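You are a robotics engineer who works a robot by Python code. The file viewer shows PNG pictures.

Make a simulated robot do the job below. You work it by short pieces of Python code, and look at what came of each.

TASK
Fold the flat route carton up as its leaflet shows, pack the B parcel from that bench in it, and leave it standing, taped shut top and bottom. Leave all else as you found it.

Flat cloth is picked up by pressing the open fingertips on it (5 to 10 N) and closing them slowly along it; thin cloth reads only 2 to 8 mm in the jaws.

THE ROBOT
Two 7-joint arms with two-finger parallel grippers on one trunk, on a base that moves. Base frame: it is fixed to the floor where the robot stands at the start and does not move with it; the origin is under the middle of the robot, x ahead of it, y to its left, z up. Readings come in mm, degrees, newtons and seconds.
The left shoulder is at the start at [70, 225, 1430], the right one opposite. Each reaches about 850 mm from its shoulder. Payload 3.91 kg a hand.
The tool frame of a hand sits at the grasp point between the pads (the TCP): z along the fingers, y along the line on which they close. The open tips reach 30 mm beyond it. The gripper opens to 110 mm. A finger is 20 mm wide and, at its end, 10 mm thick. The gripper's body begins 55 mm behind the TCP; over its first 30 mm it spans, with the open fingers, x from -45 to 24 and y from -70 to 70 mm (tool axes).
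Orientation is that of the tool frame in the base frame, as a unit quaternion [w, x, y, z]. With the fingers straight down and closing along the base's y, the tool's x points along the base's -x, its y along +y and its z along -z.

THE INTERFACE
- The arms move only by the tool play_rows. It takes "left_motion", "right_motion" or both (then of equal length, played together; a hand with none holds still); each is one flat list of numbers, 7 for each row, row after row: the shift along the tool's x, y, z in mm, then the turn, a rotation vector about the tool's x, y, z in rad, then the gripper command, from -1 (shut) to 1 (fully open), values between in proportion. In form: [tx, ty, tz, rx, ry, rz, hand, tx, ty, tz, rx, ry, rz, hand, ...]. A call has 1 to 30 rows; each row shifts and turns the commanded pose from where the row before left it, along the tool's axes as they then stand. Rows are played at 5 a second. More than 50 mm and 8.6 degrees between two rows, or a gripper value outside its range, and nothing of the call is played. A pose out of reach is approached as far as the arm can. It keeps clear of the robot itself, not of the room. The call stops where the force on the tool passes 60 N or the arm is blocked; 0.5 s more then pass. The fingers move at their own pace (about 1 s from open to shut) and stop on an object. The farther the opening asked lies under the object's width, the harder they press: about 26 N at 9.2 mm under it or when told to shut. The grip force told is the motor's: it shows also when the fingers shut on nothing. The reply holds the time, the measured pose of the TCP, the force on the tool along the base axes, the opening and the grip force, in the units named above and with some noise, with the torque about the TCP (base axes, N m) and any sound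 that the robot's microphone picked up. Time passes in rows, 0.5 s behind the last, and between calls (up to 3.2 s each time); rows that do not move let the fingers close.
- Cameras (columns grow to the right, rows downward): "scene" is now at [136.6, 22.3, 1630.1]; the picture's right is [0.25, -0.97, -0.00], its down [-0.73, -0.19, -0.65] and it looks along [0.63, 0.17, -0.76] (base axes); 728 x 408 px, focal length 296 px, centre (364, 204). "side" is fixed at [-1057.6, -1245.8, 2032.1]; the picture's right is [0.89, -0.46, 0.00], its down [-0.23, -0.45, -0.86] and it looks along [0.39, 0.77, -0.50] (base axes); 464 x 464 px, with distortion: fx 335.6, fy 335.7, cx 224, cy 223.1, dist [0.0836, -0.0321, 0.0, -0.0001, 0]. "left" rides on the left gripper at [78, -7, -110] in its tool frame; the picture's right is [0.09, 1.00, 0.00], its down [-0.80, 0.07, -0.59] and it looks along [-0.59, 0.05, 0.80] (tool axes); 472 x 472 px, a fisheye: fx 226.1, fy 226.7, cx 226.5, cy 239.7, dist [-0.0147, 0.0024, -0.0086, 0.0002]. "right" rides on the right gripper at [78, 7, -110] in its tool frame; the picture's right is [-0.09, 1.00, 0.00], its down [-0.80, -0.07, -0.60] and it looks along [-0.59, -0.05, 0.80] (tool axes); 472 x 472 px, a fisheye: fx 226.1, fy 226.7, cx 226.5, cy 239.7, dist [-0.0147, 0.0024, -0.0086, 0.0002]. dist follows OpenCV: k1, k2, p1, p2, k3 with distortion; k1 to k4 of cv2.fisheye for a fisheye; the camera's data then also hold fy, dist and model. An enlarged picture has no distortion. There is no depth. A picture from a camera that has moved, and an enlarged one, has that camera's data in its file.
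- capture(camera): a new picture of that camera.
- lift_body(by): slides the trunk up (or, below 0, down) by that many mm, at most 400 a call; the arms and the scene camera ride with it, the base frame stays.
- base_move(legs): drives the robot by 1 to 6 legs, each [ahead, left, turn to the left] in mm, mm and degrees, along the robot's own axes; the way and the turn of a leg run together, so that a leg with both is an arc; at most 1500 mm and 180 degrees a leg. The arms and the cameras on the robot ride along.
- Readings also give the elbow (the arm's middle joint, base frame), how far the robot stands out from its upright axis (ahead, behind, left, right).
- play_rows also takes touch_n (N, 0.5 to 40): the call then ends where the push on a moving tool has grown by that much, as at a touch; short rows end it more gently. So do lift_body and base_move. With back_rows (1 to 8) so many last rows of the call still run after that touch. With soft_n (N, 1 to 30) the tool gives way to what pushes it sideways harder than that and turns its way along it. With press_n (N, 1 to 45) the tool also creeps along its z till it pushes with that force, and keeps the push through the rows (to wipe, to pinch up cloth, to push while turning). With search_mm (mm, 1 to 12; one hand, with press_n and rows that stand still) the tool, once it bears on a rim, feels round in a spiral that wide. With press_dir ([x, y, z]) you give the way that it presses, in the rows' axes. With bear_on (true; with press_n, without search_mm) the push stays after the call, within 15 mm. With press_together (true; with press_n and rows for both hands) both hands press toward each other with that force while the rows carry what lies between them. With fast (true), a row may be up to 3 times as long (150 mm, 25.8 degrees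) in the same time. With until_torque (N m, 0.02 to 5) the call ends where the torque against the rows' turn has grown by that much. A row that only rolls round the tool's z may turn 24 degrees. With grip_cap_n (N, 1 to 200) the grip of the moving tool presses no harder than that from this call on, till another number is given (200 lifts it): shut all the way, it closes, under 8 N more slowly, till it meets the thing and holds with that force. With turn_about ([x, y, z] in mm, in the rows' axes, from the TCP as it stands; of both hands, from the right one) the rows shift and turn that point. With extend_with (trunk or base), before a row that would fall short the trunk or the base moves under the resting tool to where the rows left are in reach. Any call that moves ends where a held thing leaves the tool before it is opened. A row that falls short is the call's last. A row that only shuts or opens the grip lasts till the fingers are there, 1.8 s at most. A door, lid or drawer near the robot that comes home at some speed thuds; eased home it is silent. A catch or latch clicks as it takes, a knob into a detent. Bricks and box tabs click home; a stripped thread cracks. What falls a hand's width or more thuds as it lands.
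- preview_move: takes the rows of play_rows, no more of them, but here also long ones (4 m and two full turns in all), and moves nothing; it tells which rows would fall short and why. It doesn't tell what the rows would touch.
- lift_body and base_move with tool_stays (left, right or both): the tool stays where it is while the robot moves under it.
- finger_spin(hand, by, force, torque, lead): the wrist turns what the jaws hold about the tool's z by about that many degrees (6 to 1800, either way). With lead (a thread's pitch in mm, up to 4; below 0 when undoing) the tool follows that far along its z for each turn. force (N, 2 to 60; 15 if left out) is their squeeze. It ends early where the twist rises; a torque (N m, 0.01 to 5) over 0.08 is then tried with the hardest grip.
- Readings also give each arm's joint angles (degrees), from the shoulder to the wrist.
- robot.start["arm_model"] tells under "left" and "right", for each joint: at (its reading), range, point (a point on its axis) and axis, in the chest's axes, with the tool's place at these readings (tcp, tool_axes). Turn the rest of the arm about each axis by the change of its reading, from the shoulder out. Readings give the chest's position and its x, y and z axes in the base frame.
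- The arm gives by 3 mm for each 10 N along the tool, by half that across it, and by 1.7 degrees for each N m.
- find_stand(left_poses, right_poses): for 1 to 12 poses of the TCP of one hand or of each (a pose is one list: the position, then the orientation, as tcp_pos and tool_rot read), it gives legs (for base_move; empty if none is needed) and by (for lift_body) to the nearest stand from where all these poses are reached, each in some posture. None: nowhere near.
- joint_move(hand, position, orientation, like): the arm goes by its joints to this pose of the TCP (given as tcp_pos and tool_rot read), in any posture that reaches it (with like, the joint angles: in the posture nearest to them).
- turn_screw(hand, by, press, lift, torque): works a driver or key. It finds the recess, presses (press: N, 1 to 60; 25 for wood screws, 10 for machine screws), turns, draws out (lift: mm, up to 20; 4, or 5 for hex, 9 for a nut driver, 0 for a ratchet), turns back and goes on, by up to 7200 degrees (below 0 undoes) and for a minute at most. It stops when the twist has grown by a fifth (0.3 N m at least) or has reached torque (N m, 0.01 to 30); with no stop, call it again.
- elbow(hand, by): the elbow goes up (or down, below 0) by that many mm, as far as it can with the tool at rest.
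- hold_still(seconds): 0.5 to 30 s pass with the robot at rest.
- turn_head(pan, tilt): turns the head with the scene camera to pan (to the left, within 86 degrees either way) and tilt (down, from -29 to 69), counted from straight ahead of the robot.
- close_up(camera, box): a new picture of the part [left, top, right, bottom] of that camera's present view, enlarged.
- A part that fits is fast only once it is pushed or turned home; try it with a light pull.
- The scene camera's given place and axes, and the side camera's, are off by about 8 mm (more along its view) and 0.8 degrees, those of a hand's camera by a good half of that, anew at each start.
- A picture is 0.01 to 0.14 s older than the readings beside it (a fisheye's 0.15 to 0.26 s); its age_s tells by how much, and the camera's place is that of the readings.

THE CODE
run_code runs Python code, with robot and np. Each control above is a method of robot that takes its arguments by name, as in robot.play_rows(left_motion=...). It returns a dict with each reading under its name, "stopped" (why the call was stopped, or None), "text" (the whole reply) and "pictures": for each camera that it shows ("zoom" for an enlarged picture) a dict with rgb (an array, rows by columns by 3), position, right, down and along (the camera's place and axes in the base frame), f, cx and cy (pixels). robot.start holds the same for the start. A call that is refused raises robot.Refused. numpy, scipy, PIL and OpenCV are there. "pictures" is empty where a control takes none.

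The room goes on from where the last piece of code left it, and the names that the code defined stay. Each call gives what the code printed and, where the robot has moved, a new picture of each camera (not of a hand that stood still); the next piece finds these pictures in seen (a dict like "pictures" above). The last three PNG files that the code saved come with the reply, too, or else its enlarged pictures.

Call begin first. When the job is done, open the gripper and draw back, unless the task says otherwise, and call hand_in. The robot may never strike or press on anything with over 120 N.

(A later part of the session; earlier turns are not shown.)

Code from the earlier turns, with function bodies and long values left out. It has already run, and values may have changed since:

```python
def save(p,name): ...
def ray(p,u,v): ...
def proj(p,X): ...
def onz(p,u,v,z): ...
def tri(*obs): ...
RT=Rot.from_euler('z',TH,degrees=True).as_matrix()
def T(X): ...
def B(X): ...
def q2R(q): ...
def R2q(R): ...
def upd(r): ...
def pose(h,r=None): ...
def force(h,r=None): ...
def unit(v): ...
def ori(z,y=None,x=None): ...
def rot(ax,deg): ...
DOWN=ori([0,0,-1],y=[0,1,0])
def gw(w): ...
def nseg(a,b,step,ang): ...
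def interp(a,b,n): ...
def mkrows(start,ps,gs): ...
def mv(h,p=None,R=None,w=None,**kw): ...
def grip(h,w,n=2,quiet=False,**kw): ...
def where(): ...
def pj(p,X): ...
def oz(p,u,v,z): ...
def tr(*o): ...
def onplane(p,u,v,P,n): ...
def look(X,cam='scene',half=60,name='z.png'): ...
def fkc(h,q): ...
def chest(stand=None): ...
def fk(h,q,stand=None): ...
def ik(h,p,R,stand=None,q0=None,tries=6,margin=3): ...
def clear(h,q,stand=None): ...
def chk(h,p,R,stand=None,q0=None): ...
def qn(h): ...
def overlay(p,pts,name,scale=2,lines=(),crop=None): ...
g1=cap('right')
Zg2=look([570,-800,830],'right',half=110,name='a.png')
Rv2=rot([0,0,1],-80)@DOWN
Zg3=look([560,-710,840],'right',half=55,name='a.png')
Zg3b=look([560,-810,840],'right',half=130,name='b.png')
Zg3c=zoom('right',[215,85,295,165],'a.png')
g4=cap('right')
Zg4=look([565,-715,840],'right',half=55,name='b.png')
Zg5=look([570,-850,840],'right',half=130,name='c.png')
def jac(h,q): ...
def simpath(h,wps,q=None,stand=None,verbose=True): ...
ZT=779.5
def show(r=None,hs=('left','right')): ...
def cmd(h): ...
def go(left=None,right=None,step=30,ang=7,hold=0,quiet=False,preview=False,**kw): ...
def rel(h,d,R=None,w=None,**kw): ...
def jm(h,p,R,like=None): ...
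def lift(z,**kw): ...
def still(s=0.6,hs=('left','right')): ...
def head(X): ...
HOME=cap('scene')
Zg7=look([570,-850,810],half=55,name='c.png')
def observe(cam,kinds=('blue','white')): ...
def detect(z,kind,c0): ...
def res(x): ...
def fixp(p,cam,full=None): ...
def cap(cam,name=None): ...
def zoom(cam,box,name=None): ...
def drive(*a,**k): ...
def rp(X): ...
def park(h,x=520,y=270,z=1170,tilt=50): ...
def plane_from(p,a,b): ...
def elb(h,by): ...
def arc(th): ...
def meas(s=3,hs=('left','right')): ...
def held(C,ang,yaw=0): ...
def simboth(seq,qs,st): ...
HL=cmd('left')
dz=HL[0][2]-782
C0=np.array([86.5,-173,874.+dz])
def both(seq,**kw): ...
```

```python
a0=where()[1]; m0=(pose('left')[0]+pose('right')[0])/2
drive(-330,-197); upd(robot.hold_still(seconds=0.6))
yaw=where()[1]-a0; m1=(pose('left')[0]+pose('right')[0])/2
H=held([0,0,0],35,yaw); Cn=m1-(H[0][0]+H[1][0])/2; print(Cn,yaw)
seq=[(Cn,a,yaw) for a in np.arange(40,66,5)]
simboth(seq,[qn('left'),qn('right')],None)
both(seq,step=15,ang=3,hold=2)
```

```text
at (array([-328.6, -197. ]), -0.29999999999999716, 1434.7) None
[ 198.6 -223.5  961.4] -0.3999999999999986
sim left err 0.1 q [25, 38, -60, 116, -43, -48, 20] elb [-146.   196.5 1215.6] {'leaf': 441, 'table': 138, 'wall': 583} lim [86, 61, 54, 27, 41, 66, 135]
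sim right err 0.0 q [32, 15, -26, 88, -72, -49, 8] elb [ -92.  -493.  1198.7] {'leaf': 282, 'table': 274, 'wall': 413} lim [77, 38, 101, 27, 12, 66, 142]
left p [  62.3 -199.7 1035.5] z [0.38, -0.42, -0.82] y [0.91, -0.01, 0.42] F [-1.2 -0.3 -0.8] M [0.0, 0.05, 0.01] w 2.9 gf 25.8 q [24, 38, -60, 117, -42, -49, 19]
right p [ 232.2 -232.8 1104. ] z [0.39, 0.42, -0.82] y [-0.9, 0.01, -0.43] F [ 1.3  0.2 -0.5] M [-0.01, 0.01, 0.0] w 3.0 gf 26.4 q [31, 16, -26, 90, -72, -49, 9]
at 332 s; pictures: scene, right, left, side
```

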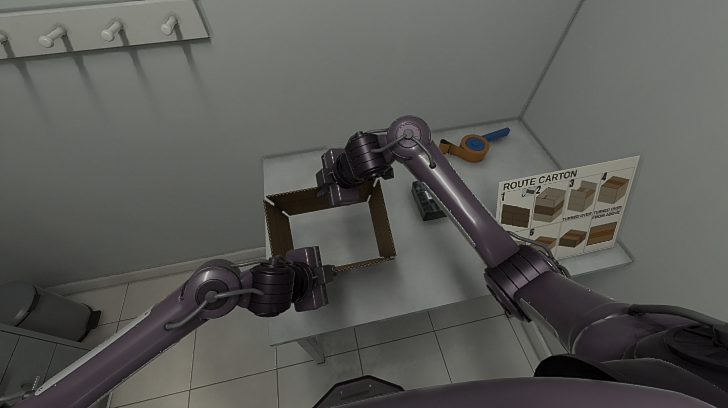

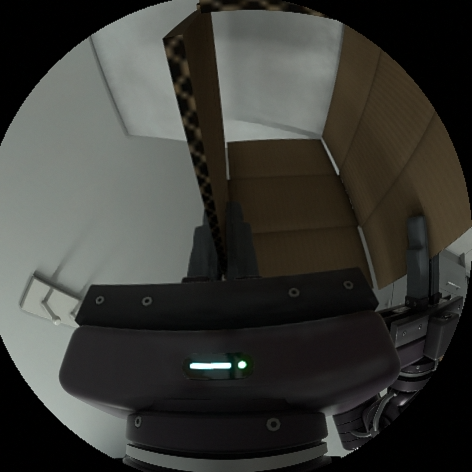

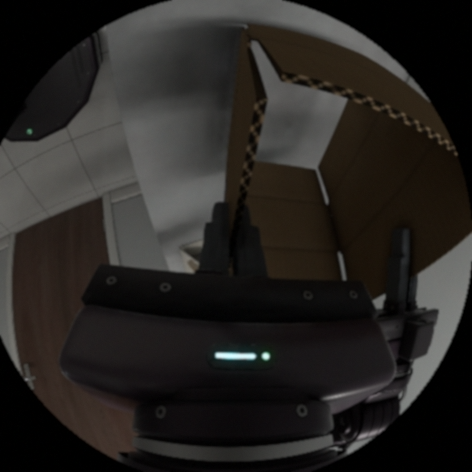

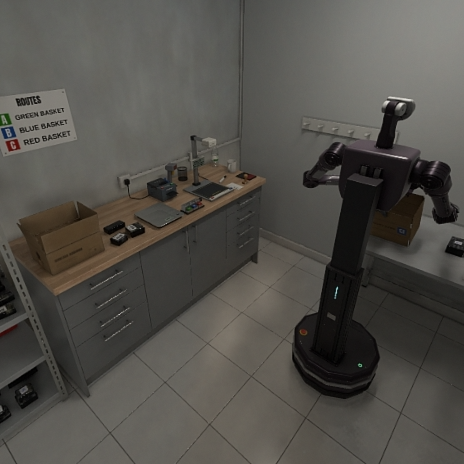

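```python
drive(-250,-215,tool_stays='both')
elb('right',100); elb('left',50)
seq=[(Cn,70,yaw),(Cn-[0,0,3],75,yaw),(Cn-[0,0,8],80,yaw),(Cn-[0,0,14],85,yaw),(Cn-[0,0,22],90,yaw)]
simboth(seq,[qn('left'),qn('right')],None)
r=both(seq,step=15,ang=3,preview=True)
```

```text
at (array([-249.9, -214.9]), 0.0, 1436.4) None
[   8.1 -606.  1270.9]
right p [ 232.6 -231.7 1104. ] z [0.39, 0.42, -0.82] y [-0.91, 0.01, -0.42] F [ 0.5  0.7 -0.7] M [0.02, 0.03, -0.04] w 3.0 gf 25.6 q [46, 36, -61, 109, -60, -37, 37]
[ -39.   225.2 1280.9]
left p [  62.6 -199.9 1035.5] z [0.38, -0.42, -0.83] y [0.91, -0.01, 0.42] F [-0.5 -0.9 -1.4] M [0.05, -0.0, 0.02] w 2.9 gf 26.2 q [43, 50, -93, 129, -22, -51, 26]
sim left err 0.2 q [54, 39, -75, 114, -68, -19, 61] elb [  16.7  183.3 1294.9] {'leaf': 441, 'table': 214, 'wall': 507} lim [110, 62, 59, 15, 16, 66, 111]
sim right err 0.0 q [57, 19, -61, 66, -76, -14, 33] elb [  65.9 -521.  1289. ] {'leaf': 230, 'table': 225, 'wall': 324} lim [113, 42, 86, 39, 8, 81, 133]
every row is in reach
at 339 s; pictures: scene, side
```

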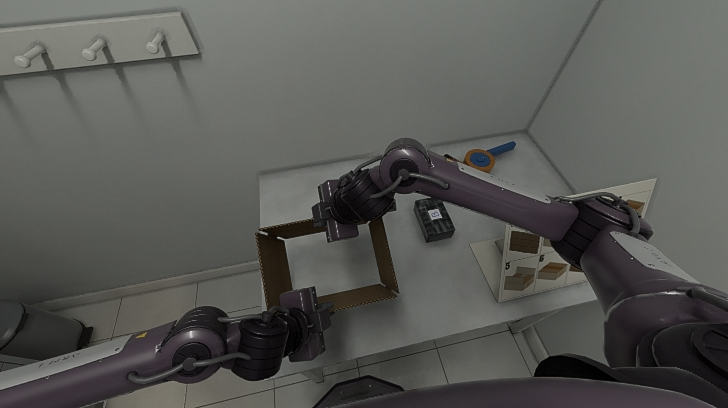

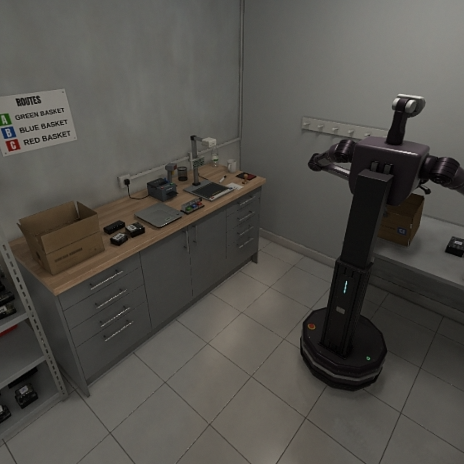

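```python
r=both(seq,step=15,ang=3,hold=2)
if not r['bad']:
    r=both([([Cn[0],Cn[1],918],90,yaw)],step=2,touch_n=2.5)
    meas(1.5)
head([200,-220,950])
t1=look([198,-223,980],half=130,name='a.png')
```

```text
left p [ 105.7 -200.2 1064.8] z [-0.0, -0.42, -0.91] y [1.0, -0.01, 0.0] F [ 0.5 -0.2 -1.4] M [0.3, 0.0, 0.0] w 2.9 gf 25.6 q [54, 40, -76, 116, -68, -20, 62]
right p [ 288.8 -232.8 1053. ] z [0.0, 0.42, -0.91] y [-1.0, 0.01, 0.0] F [-0.3  0.2 -0.9] M [-0.29, 0.06, -0.02] w 3.0 gf 26.1 q [58, 21, -64, 70, -74, -13, 36]
left p [ 106.7 -199.5 1052.2] z [-0.01, -0.42, -0.91] y [1.0, -0.01, -0.0] F [-0.3  0.6  0. ] M [0.24, 0.04, 0.0] w 2.9 gf 25.7 q [52, 40, -77, 114, -66, -20, 60]
right p [ 289.1 -232.6 1042.9] z [0.01, 0.42, -0.91] y [-1.0, 0.01, -0.0] F [ 1.1  0.8 -1.3] M [-0.21, -0.07, 0.02] w 3.0 gf 26.4 q [57, 21, -64, 69, -73, -13, 35]
   !! ["stopped in row 8 (right hand): the force on the tool changed by as much as was asked; the commanded pose now lies on the row's line, as far along as the tool got"]
   left [ 106.3 -199.8 1052.4] F [-1.72, -1.02, -0.1] M [0.248, 0.049, -0.02]
   right [ 289.6 -231.4 1043.5] F [0.45, 0.57, -0.4] M [-0.251, -0.059, -0.02]
at 347 s; pictures: scene, right, left, side, a.png
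```

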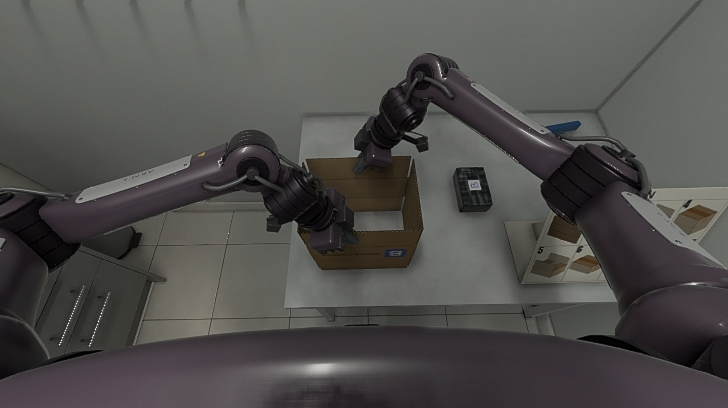

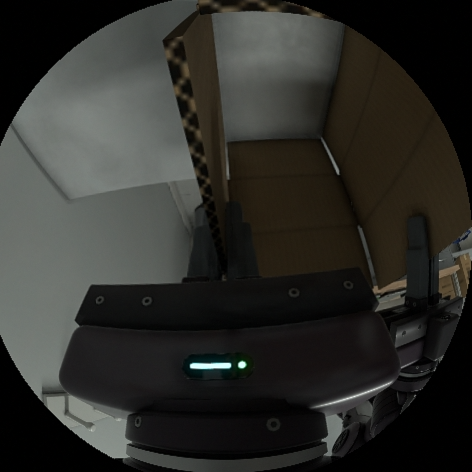

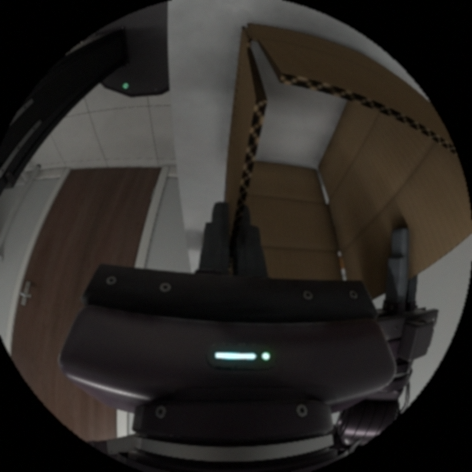

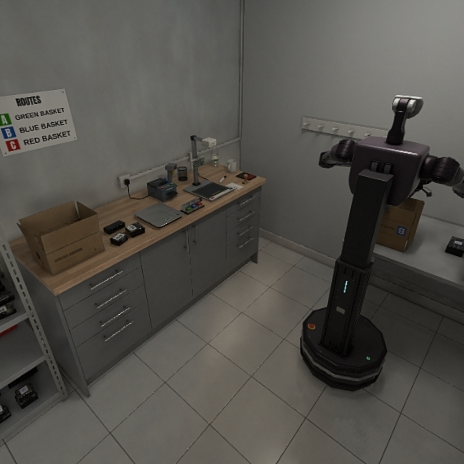

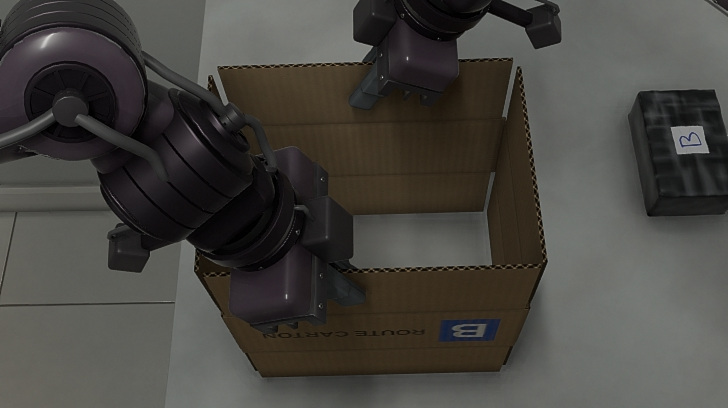

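```python
print('near bottom edge',[onplane(t1,u,v,[105,0,0],[1,0,0]) for u,v in((259,376),(501,371))],'near top',[onplane(t1,u,v,[106.3,0,0],[1,0,0]) for u,v in((203,274),(544,265))],'far top',[onplane(t1,u,v,[289.6,0,0],[1,0,0]) for u,v in((218,67),(512,59))])
for z in (924,922,920):
    both([([Cn[0],Cn[1],z],90,yaw)],step=2,quiet=True); meas(1.5)
    if force('left')[2]+force('right')[2]>1.5: break
```

```text
near bottom edge [array([ 105. , -108. ,  784.4]), array([ 105. , -356.9,  775.2])] near top [array([ 106.3, -103. , 1059.9]), array([ 106.3, -351.8, 1058.4])] far top [array([ 289.6, -103.2, 1060.9]), array([ 289.6, -346.9, 1061.9])]
   left [ 107.  -200.5 1051.5] F [-0.71, -0.68, 4.0] M [0.481, 0.04, 0.03]
   right [ 290.7 -232.7 1040.9] F [-0.32, -2.36, 4.9] M [-0.104, 0.01, 0.05]
at 351 s; pictures: scene, side
```

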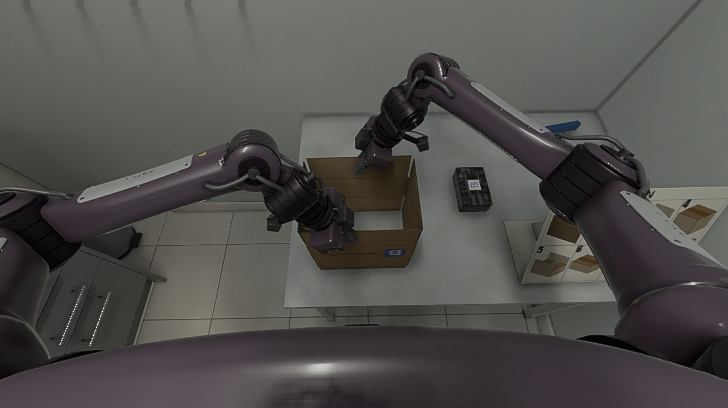

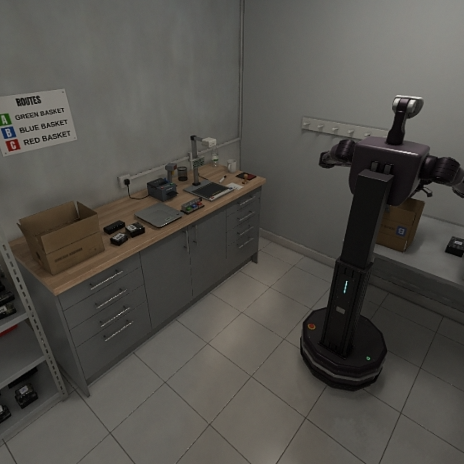

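```python
both([([Cn[0],Cn[1],925.5],90,yaw)],step=2,quiet=True)
go(left=(None,None,30),right=(None,None,30),hold=4,quiet=True)
(pl_,Rl_),(pr_,Rr_)=cmd('left'),cmd('right')
go(left=[(pl_+[0,20,55],None),(pl_+[20,150,70],None)],right=[(pr_+[0,-20,65],None),(pr_+[-30,-150,80],None)],step=15,hold=1)
t2=look([198,-228,980],half=100,name='a.png')
```

```text
left p [ 124.9  -49.5 1121.1] z [-0.0, -0.42, -0.91] y [1.0, -0.01, 0.0] F [ 0.5  0.5 -0.2] M [0.05, -0.02, 0.02] w 30.2 gf 0.1 q [56, 67, -65, 123, -71, 0, 51]
right p [ 260.7 -380.1 1119.1] z [-0.01, 0.43, -0.9] y [-1.0, 0.01, 0.01] F [ 0.5  0.1 -0.7] M [-0.01, -0.01, 0.02] w 30.1 gf 0.0 q [74, 49, -81, 91, -71, 9, 41]
at 357 s; pictures: scene, right, left, side, a.png
```

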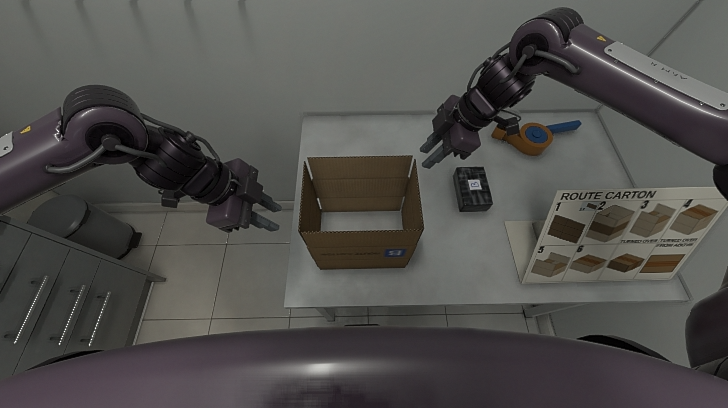

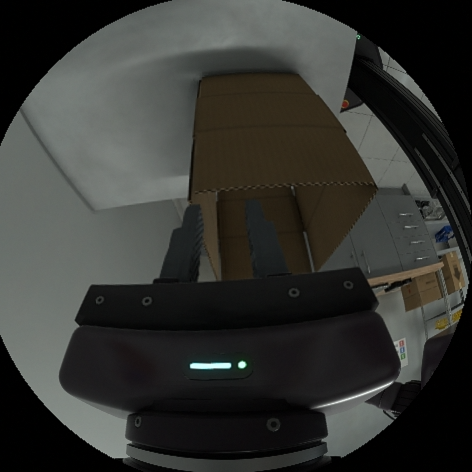

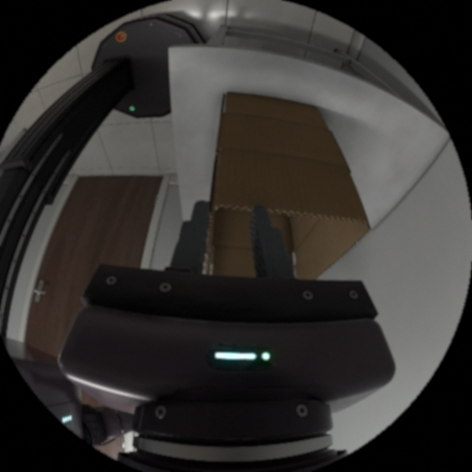

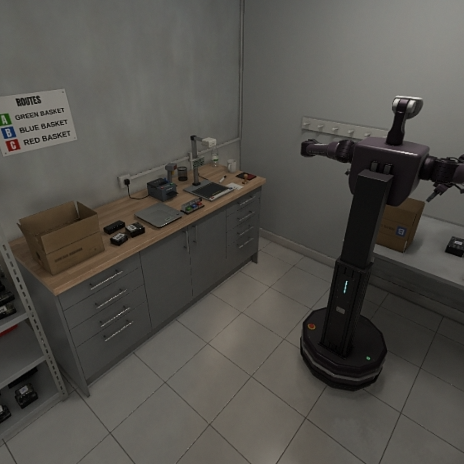

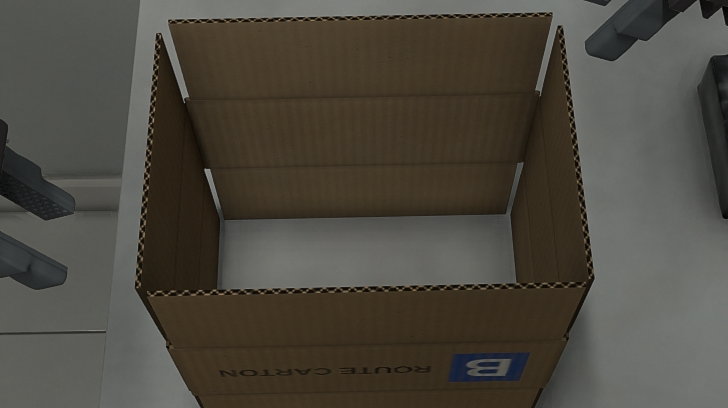

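```python
rq=cap('right')
print('tri',tr((t2,560,27),(rq,189,193)),tr((t2,591,279),(rq,376,187)))
for nm,z,pts in (('far',1062,((169,22),(552,14))),('near',1062,((149,294),(586,284))),('left',1058,((160,34),(139,289))),('right',1058,((560,27),(591,279)))):
    a,b=[oz(t2,u,v,z) for u,v in pts]; d=b-a; print(nm,a,b,np.linalg.norm(d),np.degrees(np.arctan2(d[1],d[0])))
print('bottom far',oz(t2,224,220,ZT),oz(t2,507,214,ZT))
print('creases far',[onplane(t2,u,v,[289,0,0],[1,0,0]) for u,v in ((188,98),(537,92),(211,170),(518,163),(169,22),(552,14))])
```

```text
tri (array([ 286.6, -355.7, 1055.3]), [3.1, 3.1]) (array([ 107.2, -352.6, 1060.8]), [0.8, 0.8])
far [ 289.5 -107.6 1062. ] [ 288.4 -350.6 1062. ] 242.96331505915074 -90.2734857545365
near [ 104.8 -107.  1062. ] [ 103.3 -349.7 1062. ] 242.6495506311257 -90.35011994548036
left [ 283.3 -101.6 1058. ] [ 109.6 -100.4 1058. ] 173.75851716672932 179.616792425662
right [ 281.  -355.5 1058. ] [ 107.8 -353.8 1058. ] 173.19485521974488 179.44277848333786
bottom far [ 287.3 -107.6  779.5] [ 285.5 -352.6  779.5]
creases far [array([ 289. , -106.1,  973.3]), array([ 289. , -353.5,  969.3]), array([ 289. , -108. ,  866.8]), array([ 289. , -352.4,  864.7]), array([ 289. , -107.7, 1062.7]), array([ 289. , -350.7, 1061.1])]
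at 357 s; pictures: none, as the robot has not moved
```

```python
BOX=dict(c=np.array([196.3,-228.2]),yaw=-0.4)
def flap_path(c,out,half,zh,phis,r=62,tilt=25,side=1,gap=0,along=0):
    # out: unit outward direction of the wall; returns TCP poses of a shut fingertip that holds the flap at phi
    out=unit([out[0],out[1],0]); Z=np.array([0,0,1.]); H=np.array([c[0],c[1],zh])+out*half+np.cross(Z,out)*along; P=[]
    for i,ph in enumerate(phis):
        tl=tilt[i] if hasattr(tilt,'__len__') else tilt; g=gap[i] if hasattr(gap,'__len__') else gap; rr=r[i] if hasattr(r,'__len__') else r
        t=np.radians(tl); z=-out*np.sin(t)-Z*np.cos(t); R=ori(z,x=side*(out*np.cos(t)-Z*np.sin(t)))
        f=np.radians(ph); d=-out*np.sin(f)+Z*np.cos(f); n=out*np.cos(f)+Z*np.sin(f)
        tip=H+rr*d+n*(1.5+g+9*abs(R[:,0]@n)); P.append((tip-30*z,R))
    return P
eL=rot([0,0,1],BOX['yaw'])@[0,1,0]
ph=[0]+list(range(0,101,10)); gp=[20]+[0]*11
PL=flap_path(BOX['c'],eL,127,966.5,ph,gap=gp); PR=flap_path(BOX['c'],-eL,127,966.5,ph,gap=gp)
print(PL[0][0],PR[0][0],PL[-1][0])
simpath('left',PL); simpath('right',PR)
go(left=(PL[0][0]+[0,10,55],PL[0][1],0),right=(PR[0][0]+[0,-10,55],PR[0][1],0),hold=3,quiet=True)
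go(left=PL[0],right=PR[0],step=15,hold=1)
```

```text
[ 197.5  -58.9 1055.7] [ 195.1 -397.5 1055.7] [ 196.8 -150.7  989.5]
sim left err 0.2 q [52, 37, -76, 89, -61, -10, 39] elb [  16.8  175.7 1284.1] {'leaf': 484, 'table': 160, 'wall': 417} lim [114, 60, 71, 24, 13, 105, 123]
sim right err 0.2 q [60, 42, -87, 92, -54, -5, 42] elb [  20.5 -626.9 1315.8] {'leaf': 126, 'table': 160, 'wall': 355} lim [98, 65, 60, 43, 14, 107, 127]
left p [ 197.9  -58.4 1056.4] z [-0.0, -0.42, -0.91] y [1.0, -0.01, 0.0] F [ 0.3 -0.2 -0.7] M [0.03, 0.01, -0.01] w 0.1 gf 20.2 q [55, 54, -70, 101, -68, -3, 38]
right p [ 195.7 -397.1 1055.1] z [-0.01, 0.43, -0.9] y [-1.0, 0.01, 0.01] F [-0.4  0.6 -0.3] M [0.01, 0.02, 0.0] w 0.0 gf 20.1 q [64, 58, -82, 101, -62, 3, 39]
at 360 s; pictures: scene, right, left, side
```

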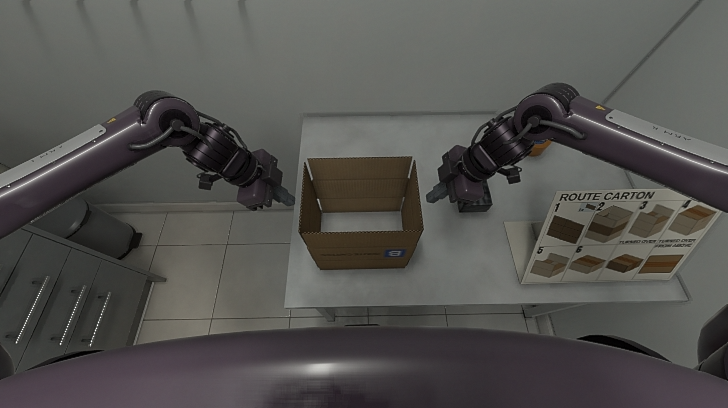

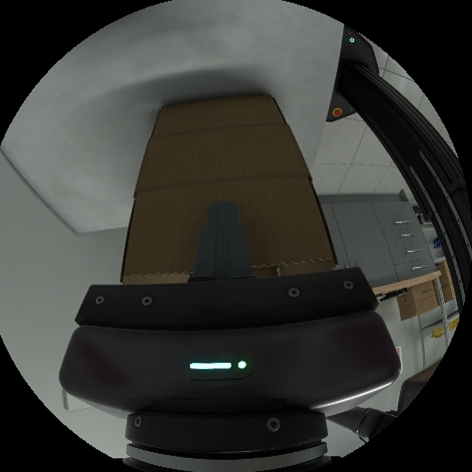

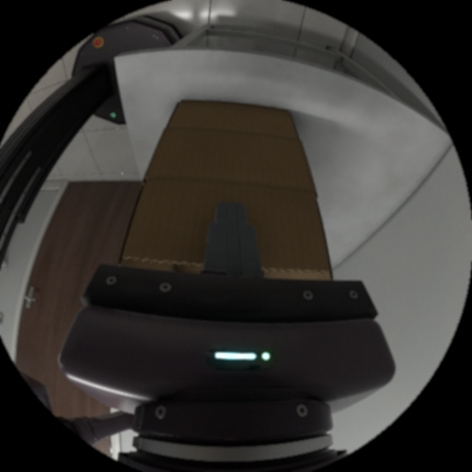

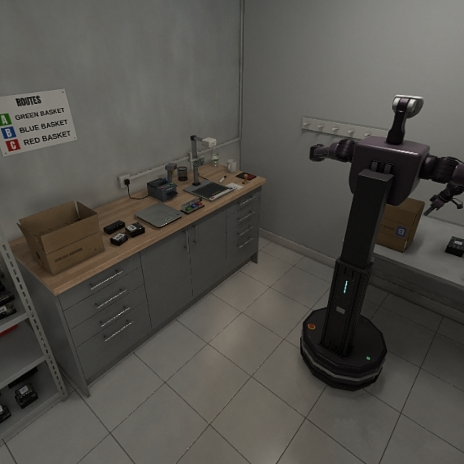

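```python
go(left=PL[1:7],right=PR[1:7],step=7,quiet=True); meas(1.5)
t3=look([198,-228,980],half=100,name='a.png')
if max(np.linalg.norm(force(h)) for h in ('left','right'))<8:
    go(left=PL[7:],right=PR[7:],step=7,quiet=True); meas(2)
t3=look([198,-228,980],half=100,name='b.png')
```

```text
left [ 196.9 -131.9 1038.7] F [-0.36, 3.07, 1.8] M [0.043, 0.026, -0.05]
   right [ 195.2 -323.6 1037. ] F [0.29, -2.71, 1.6] M [-0.045, -0.003, 0.0]
   left [ 198.  -150.2  991.8] F [0.02, 0.32, 3.8] M [0.034, 0.029, 0.02]
   right [ 195.1 -305.3  991.9] F [1.25, -1.16, 3.5] M [-0.018, 0.008, 0.0]
at 369 s; pictures: scene, right, left, side, a.png, b.png
```

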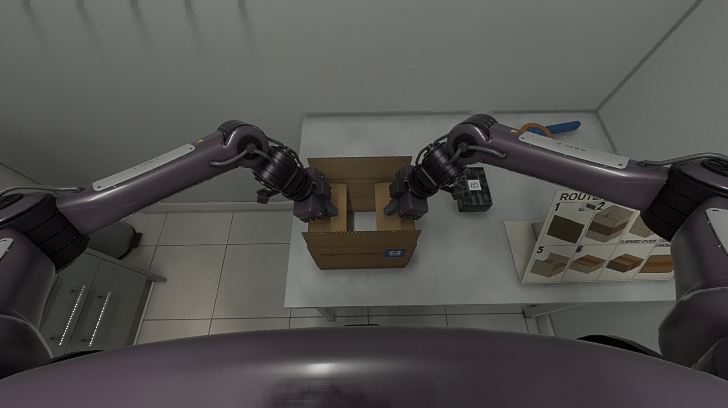

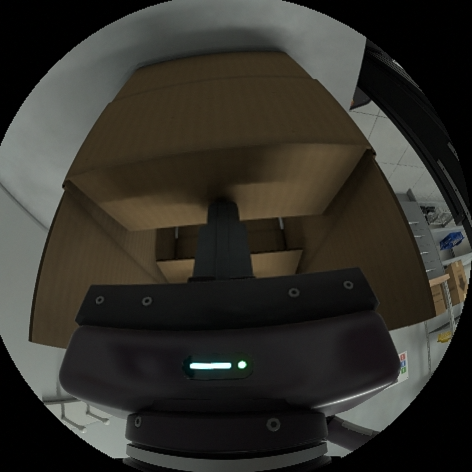

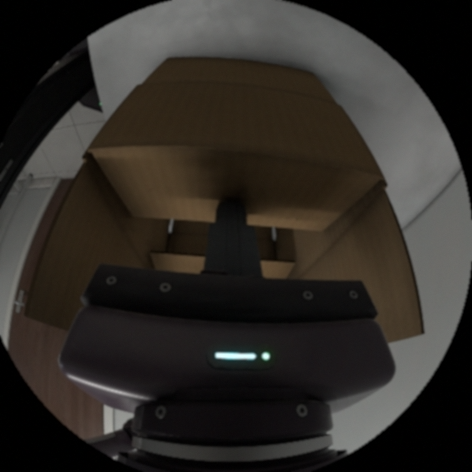

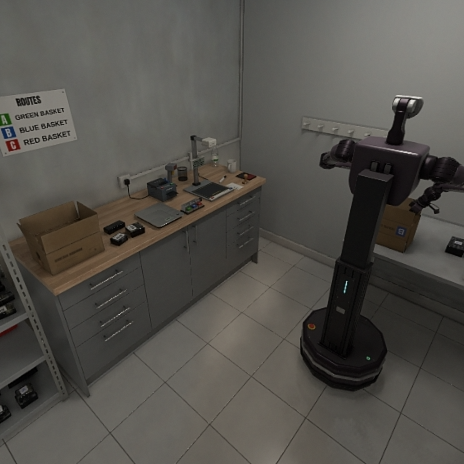

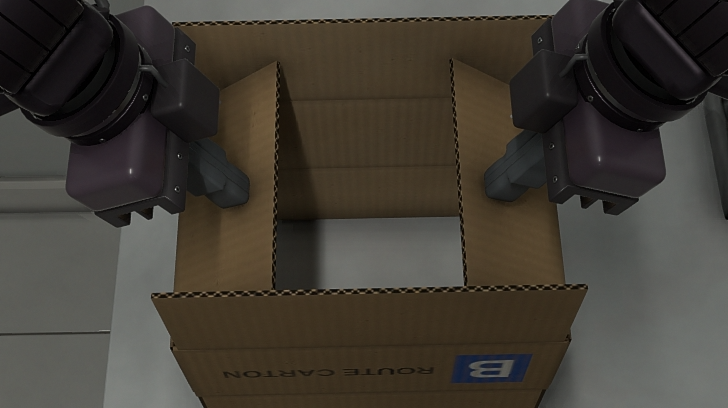

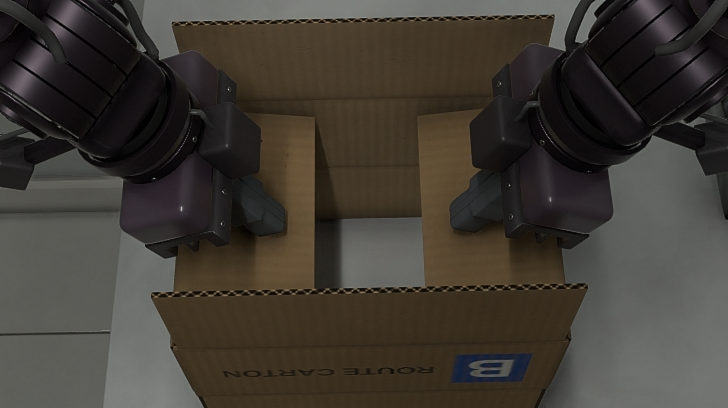

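```python
def flap_angle(p,u,v,H,out,L=91):
    # angle of a flap whose free edge is seen at (u,v); H point on hinge, out outward
    o,d=ray(p,u,v); o=T(o); d=RT.T@d; ax=np.cross([0,0,1],out); best=[]
    for ph in np.arange(-30,170,0.5):
        f=np.radians(ph); E=H+L*(-out*np.sin(f)+np.array([0,0,1])*np.cos(f)); n=unit(np.cross(d,ax)); best.append((abs((E-o)@n),ph))
    b=np.array(best); return [(b[i,1],round(b[i,0],1)) for i in range(1,len(b)-1) if b[i,0]<b[i-1,0] and b[i,0]<=b[i+1,0]]
go(left=PL[9:3:-1],right=PR[9:3:-1],step=10,quiet=True); meas(2)
t3=look([198,-228,980],half=100,name='b.png')
```

```text
left [ 197.3 -113.7 1052. ] F [-0.64, 0.81, -0.2] M [-0.026, -0.011, 0.06]
   right [ 196.6 -341.8 1050.2] F [0.46, -0.19, 0.0] M [0.012, -0.048, -0.03]
at 374 s; pictures: scene, right, left, side, b.png
```

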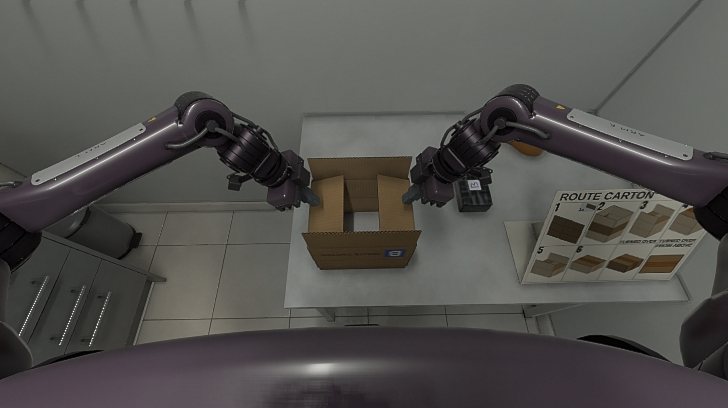

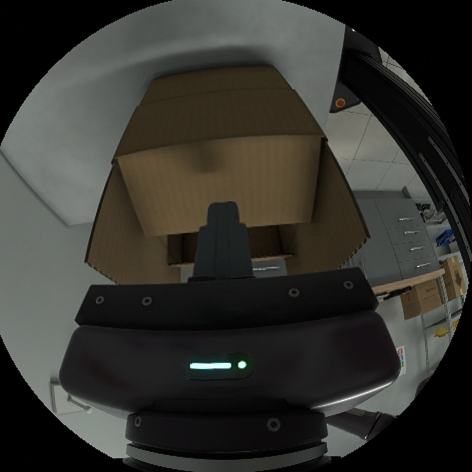

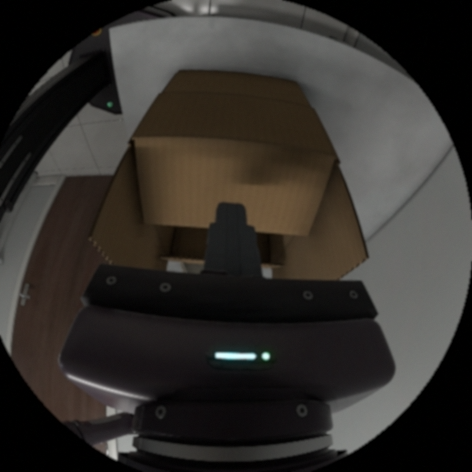

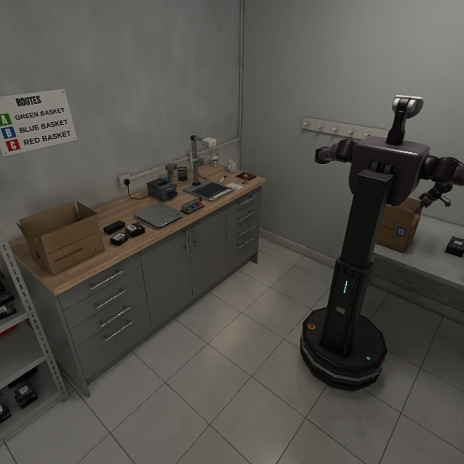

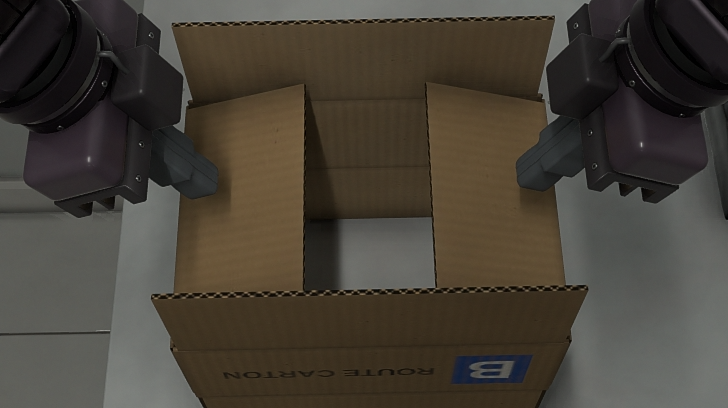

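```python
for nm,uv in (('rest',((304,84),(426,82))),('held',((315,117),(417,116))),('50',((278,61),(451,59))),('hinge',((187,109),(545,103)))):
    a,b=[onplane(t3,u,v,[281.5,0,0],[1,0,0]) for u,v in uv]
    print(nm,a,b,np.degrees(np.arctan2(-103.3-a[1],a[2]-966.5)),np.degrees(np.arctan2(b[1]+356.3,b[2]-966.5)))
```

```text
rest [ 281.5 -187.1 1001.7] [ 281.5 -270.4 1000.2] 67.23191505992257 68.55604534567347
held [ 281.5 -192.3  958.2] [ 281.5 -265.7  955.9] 95.33562392730161 96.69513818974863
50 [ 281.5 -171.7 1030. ] [ 281.5 -286.  1027.2] 47.111205011749874 49.20463148178159
hinge [ 281.5 -103.   973.5] [ 281.5 -356.4  969. ] -2.3455750163960665 -2.753325978003429
at 374 s; pictures: none, as the robot has not moved
```

```python
BOX['c']=np.array([195.3,-229.8])
ph=[50,60,70,80,90,100,110,115,119]
PL=flap_path(BOX['c'],eL,127,966.5,ph); PR=flap_path(BOX['c'],-eL,127,966.5,ph)
go(left=PL,right=PR,step=8,quiet=True); meas(1.5)
go(left=PL[-2::-1],right=PR[-2::-1],step=12,quiet=True)
go(left=(PL[0][0]+[0,70,50],None),right=(PR[0][0]+[0,-70,50],None),step=20,hold=1)
t3=look([198,-228,980],half=100,name='b.png')
```

```text
left [ 195.9 -149.4  972.4] F [0.21, -1.6, 2.7] M [-0.08, -0.01, 0.04]
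   right [ 194.3 -308.5  972.8] F [-0.09, 1.88, 3.7] M [0.067, 0.005, -0.01]
left p [ 196.6  -64.5 1086.3] z [-0.0, -0.42, -0.91] y [1.0, -0.01, 0.0] F [ 0.6 -0.2  0.6] M [0.02, 0.01, -0.01] w 0.1 gf 20.3 q [57, 54, -68, 104, -71, -1, 42]
right p [ 195.2 -394.8 1086.4] z [-0.01, 0.42, -0.91] y [-1.0, 0.01, 0.01] F [-1.   0.2  0.1] M [0.01, -0.03, -0.01] w 0.0 gf 20.5 q [67, 59, -81, 105, -65, 5, 43]
at 383 s; pictures: scene, right, left, side, b.png
```

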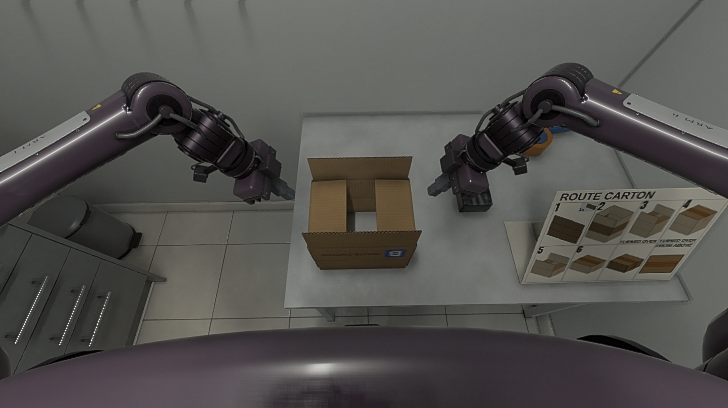

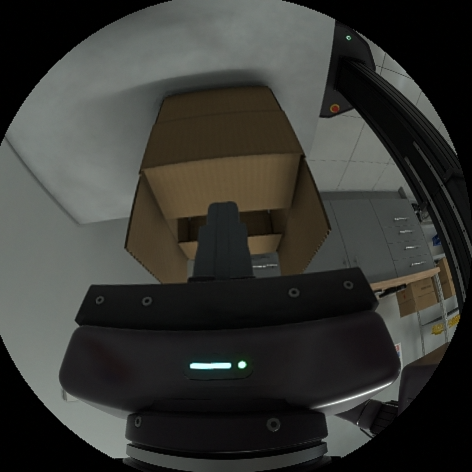

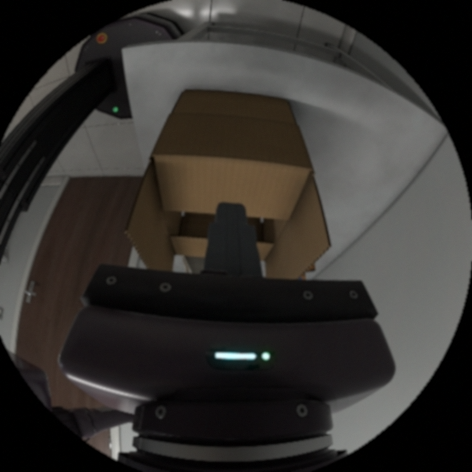

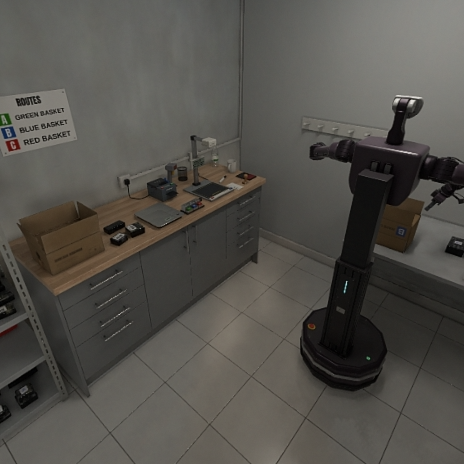

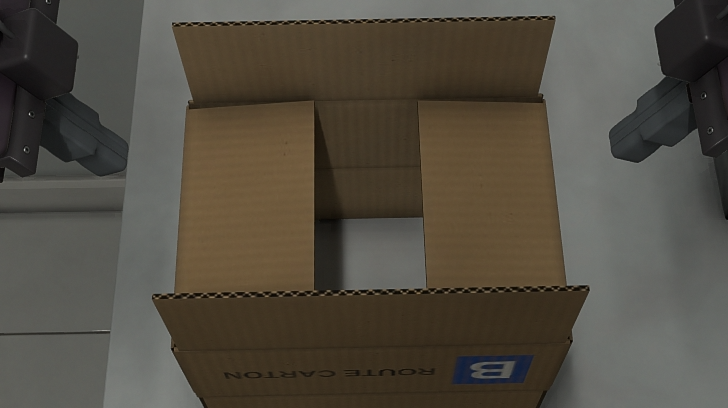

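```python
def fz(z,cam,full): return fixp(z,cam,full)
# rebuild the physical camera axes of old enlarged right-hand pictures from the tool pose at that time
def camfull(R,h='right'):
    s_=1 if h=='right' else -1
    r0=unit([-0.09*s_,1,0]); a0=unit([-0.59,-0.05*s_,0.80]); d0=np.cross(a0,r0)
    return {'right':RT@R@r0,'down':RT@R@d0,'along':RT@R@a0}
G2=fz(Zg2,'right',g1); G3=fz(Zg3,'right',camfull(Rv2)); G3c=fz(Zg3c,'right',camfull(Rv2)); G3b=fz(Zg3b,'right',camfull(Rv2)); G4=fz(Zg4,'right',g4); G5=fz(Zg5,'right',camfull(rot([0,0,1],-66.5)@DOWN))
G7=fz(Zg7,'scene',HOME)
print('roller top',tr((G2,355,321),(G3,231,338),(G4,228,313),(G5,306,74),(G3c,282,168),(G7,181,215)))
print('blade tip',tr((G2,339,302),(G3,157,385),(G4,146,364),(G3c,148,253),(G7,218,219)))
print('hub',tr((G2,217,296),(G3b,173,303),(G5,185,234),(G7,349,194)))
E=np.array([oz(G5,u,v,834) for u,v in((116,222),(255,222),(185,156),(185,291))]); print('roll edge',E)
print('roller edge',[oz(G4,u,v,836) for u,v in((189,315),(268,310),(230,266),(226,359))])
print('handle',[oz(G5,u,v,825) for u,v in((198,290),(219,290),(190,358),(207,358))],[oz(G7,u,v,825) for u,v in((374,161),(492,99),(508,110),(400,170))],[oz(G2,u,v,825) for u,v in((57,352),(72,365),(178,335))])
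```

```text
roller top (array([ 572.3, -716.2,  836.1]), [3.6, 1.1, 0.5, 1.9, 1.2, 2.6])
blade tip (array([ 548.1, -732. ,  840.9]), [3.4, 1.3, 1.3, 1.4, 3.0])
hub (array([ 531.8, -829.5,  838.7]), [2.0, 1.1, 1.8, 3.2])
roll edge [[ 481.4 -837.7  834. ]
 [ 581.8 -804.9  834. ]
 [ 519.5 -778.1  834. ]
 [ 547.5 -882.4  834. ]]
roller edge [array([ 561.1, -718.1,  836. ]), array([ 584.6, -714.7,  836. ]), array([ 571.2, -704.9,  836. ]), array([ 574.5, -728.8,  836. ])]
handle [array([ 559.7, -883.6,  825. ]), array([ 578.3, -877.6,  825. ]), array([ 577.4, -974.6,  825. ]), array([ 595.6, -968.7,  825. ])] [array([ 576.5, -886.2,  825. ]), array([  601. , -1011.9,   825. ]), array([  582.5, -1013.2,   825. ]), array([ 557.4, -896.1,  825. ])] [array([  577.3, -1003.3,   825. ]), array([  595.1, -1002.2,   825. ]), array([ 572.1, -880. ,  825. ])]
at 383 s; pictures: none, as the robot has not moved
```

```python
Zv=np.array([0,0,1.])
def gunframe(t,alpha):
    al=np.radians(alpha); a=t*np.sin(al)+Zv*np.cos(al); b=-t*np.cos(al)+Zv*np.sin(al); return np.stack([a,b,np.cross(a,b)],1)
def grasp(tau,ag,sg=0,bg=36.5):
    t_=np.radians(tau); z=np.array([-np.sin(t_),0,np.cos(t_)]); x=np.array([-np.cos(t_),0,-np.sin(t_)])
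    return np.array([ag,bg,sg]),ori(z,x=x)
def gunpose(roller,t,alpha,GR):
    Fg=gunframe(t,alpha); return np.array(roller,float)+Fg@GR[0],Fg@GR[1]
def stroke(c,t,zs,a1=-55,a2=0,a3=70):
    c=np.array([c[0],c[1],0.]); h=128.5+12
    return [(c-t*(h+30)+Zv*(zs-55),a1),(c-t*h+Zv*(zs-55),a1),(c-t*h+Zv*zs,a1),(c-t*128+Zv*(zs+12),(a1+a2)/2),(c-t*70+Zv*(zs+12),a2),(c+t*70+Zv*(zs+12),a2+10),(c+t*128+Zv*(zs+12),40),(c+t*h+Zv*zs,a3),(c+t*h+Zv*(zs-65),a3),(c+t*(h+20)+Zv*(zs-65),20)]
GR=grasp(30,188,-4)
tt=np.array([-1.,0,0])
for zs,tz in ((973,1435),(883,1350)):
  for st in ((-250,-330,0,tz),(-200,-400,0,tz),(-250,-450,20,tz),(-130,-400,0,tz)):
    S=[gunpose(r_,tt,al,GR) for r_,al in stroke((200,-230),tt,zs)]
    e,q=ik('right',*S[0],st); print(zs,st,round(e,1),np.round(q).astype(int).tolist()); simpath('right',S,q=q,stand=st)
```

```text
973 (-250, -330, 0, 1435) 212.2 [68, 0, -115, 18, 1, 67, 121]
sim right err 684.1 q [56, -11, -145, 2, 61, 70, 149] elb [  49.4 -486.8 1258.6] {'leaf': 139, 'table': 196, 'wall': 212} lim [93, 12, 2, 0, 23, 38, 4]
973 (-200, -400, 0, 1435) 195.3 [68, 0, -113, 27, 0, 61, 119]
sim right err 571.7 q [54, -19, -89, 5, -64, 55, 8] elb [  92.6 -511.2 1274.1] {'leaf': 152, 'table': 107, 'wall': 187} lim [93, 4, 32, 3, 20, 18, 66]
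973 (-250, -450, 20, 1435) 171.4 [64, 5, -107, 7, 0, 68, 121]
sim right err 889.0 q [47, 35, -106, 122, 18, -37, 22] elb [ 115.2 -721.5 1254.6] {'leaf': 125, 'table': 190, 'wall': 175} lim [78, 25, 6, 7, 0, 27, 20]
973 (-130, -400, 0, 1435) 146.9 [66, 0, -113, 29, -1, 62, 118]
sim right err 619.6 q [48, -17, -78, 5, -71, 41, 3] elb [ 148.7 -517.8 1252.1] {'leaf': 149, 'table': 85, 'wall': 136} lim [79, 5, 0, 3, 0, 32, 0]
883 (-250, -330, 0, 1350) 214.1 [68, 0, -115, 18, 1, 67, 120]
sim right err 228.4 q [74, 32, -133, 126, 19, -22, 33] elb [  64.4 -701.6 1264.1] {'leaf': 89, 'table': 119, 'wall': 212} lim [49, 17, 0, 9, 7, 40, 17]
883 (-200, -400, 0, 1350) 197.2 [68, 0, -113, 27, 0, 61, 119]
sim right err 292.3 q [59, 21, -123, 122, 17, -34, 27] elb [ 106.2 -717.7 1194.5] {'leaf': 94, 'table': 119, 'wall': 188} lim [78, 7, 0, 8, 2, 38, 0]
883 (-250, -450, 20, 1350) 173.3 [64, 5, -107, 7, 0, 68, 121]
sim right err 1496.2 q [-28, 3, -33, 121, -23, -38, -33] elb [-228.1 -688.7 1077.8] {'leaf': -14, 'table': -7, 'wall': -182} lim [26, 0, 0, 5, 0, 0, 0]
883 (-130, -400, 0, 1350) 148.8 [66, 0, -114, 29, -1, 62, 117]
sim right err 723.5 q [52, -17, -138, 5, 49, 78, 148] elb [ 150.6 -525.3 1165.1] {'leaf': 79, 'table': 87, 'wall': 58} lim [99, 6, 1, 3, 34, 33, 5]
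at 383 s; pictures: none, as the robot has not moved
```

```python
def grasp(tau,ag,sg=0,bg=36.5):
    t_=np.radians(tau); z=np.array([-np.sin(t_),0,np.cos(t_)]); x=np.array([np.cos(t_),0,np.sin(t_)])
    return np.array([ag,bg,sg]),ori(z,x=x)
GR=grasp(-25,187,-4)
for zs,tz in ((973,1435),(883,1350)):
  for st in ((-200,-330,0,tz),(-150,-400,0,tz),(-200,-450,15,tz)):
    S=[gunpose(r_,tt,al,GR) for r_,al in stroke((200,-230),tt,zs,a1=-45)]
    e,q=ik('right',*S[0],st); print(zs,st,round(e,1),np.round(q).astype(int).tolist()); simpath('right',S,q=q,stand=st)
ga=np.array([0.195,-0.981,0]); gb=np.array([-0.981,-0.195,0]); FG0=np.stack([ga,gb,np.cross(ga,gb)],1); RO0=np.array([572.5,-716.5,808.])
pg,Rg=RO0+FG0@GR[0],FG0@GR[1]
for st in ((-40,-560,0,1400),(-40,-500,-15,1400),(-20,-450,-20,1350)):
    chk('right',pg,Rg,st)
```

```text
973 (-200, -330, 0, 1435) 106.7 [48, 0, -66, 22, 0, 57, -87]
sim right err 1425.2 q [-66, 147, 53, 144, -84, -115, 6] elb [ 108.5 -705.7 1531. ] {'leaf': 126, 'table': 181, 'wall': 195} lim [0, 0, 0, 0, 0, 0, 57]
973 (-150, -400, 0, 1435) 99.1 [44, 0, -69, 32, 4, 50, -87]
sim right err 1384.3 q [-66, 79, 147, 66, 15, 115, -87] elb [-135.2 -922.  1430.6] {'leaf': 126, 'table': 182, 'wall': -64} lim [0, 11, 0, 0, 39, 0, 37]
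973 (-200, -450, 15, 1435) 89.0 [47, 0, -55, 16, -1, 55, -94]
sim right err 1042.1 q [65, -23, -147, 39, -84, -115, -165] elb [ 120.1 -466.  1304.6] {'leaf': 87, 'table': 169, 'wall': 199} lim [84, 0, 0, 14, 0, 0, 7]
883 (-200, -330, 0, 1350) 109.3 [48, 0, -66, 21, 0, 57, -87]
sim right err 1109.6 q [-66, 147, 147, 107, 84, 115, 172] elb [  94.2 -710.1 1471. ] {'leaf': 70, 'table': 73, 'wall': 212} lim [0, 0, 0, 13, 0, 0, 0]
883 (-150, -400, 0, 1350) 101.6 [44, 0, -69, 31, 4, 50, -88]
sim right err 565.1 q [39, -18, -93, 2, -53, 98, -172] elb [  91.8 -515.7 1132.5] {'leaf': 82, 'table': -2, 'wall': 183} lim [105, 0, 0, 0, 0, 0, 0]
883 (-200, -450, 15, 1350) 91.7 [47, 0, -55, 16, -1, 55, -94]
sim right err 504.3 q [45, 10, -135, 79, 72, 25, -141] elb [ 127.8 -634.5 1131.5] {'leaf': 17, 'table': -15, 'wall': 69} lim [95, 17, 0, 5, 0, 27, 0]
right [ 573.2 -907.1  812. ] err 13.6 [48, 6, -29, 7, 0, -51, -85] elbow [ 261.7 -805.3 1214.5] {'leaf': 107, 'table': -9, 'wall': 59}
right [ 573.2 -907.1  812. ] err 62.7 [50, 0, -38, 11, -5, -49, -86] elbow [ 200.  -785.1 1219. ] {'leaf': 81, 'table': 16, 'wall': 101}
right [ 573.2 -907.1  812. ] err 46.3 [53, 0, -37, 13, -7, -53, -90] elbow [ 203.8 -758.7 1183.4] {'leaf': 59, 'table': 4, 'wall': 88}
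at 383 s; pictures: none, as the robot has not moved
```

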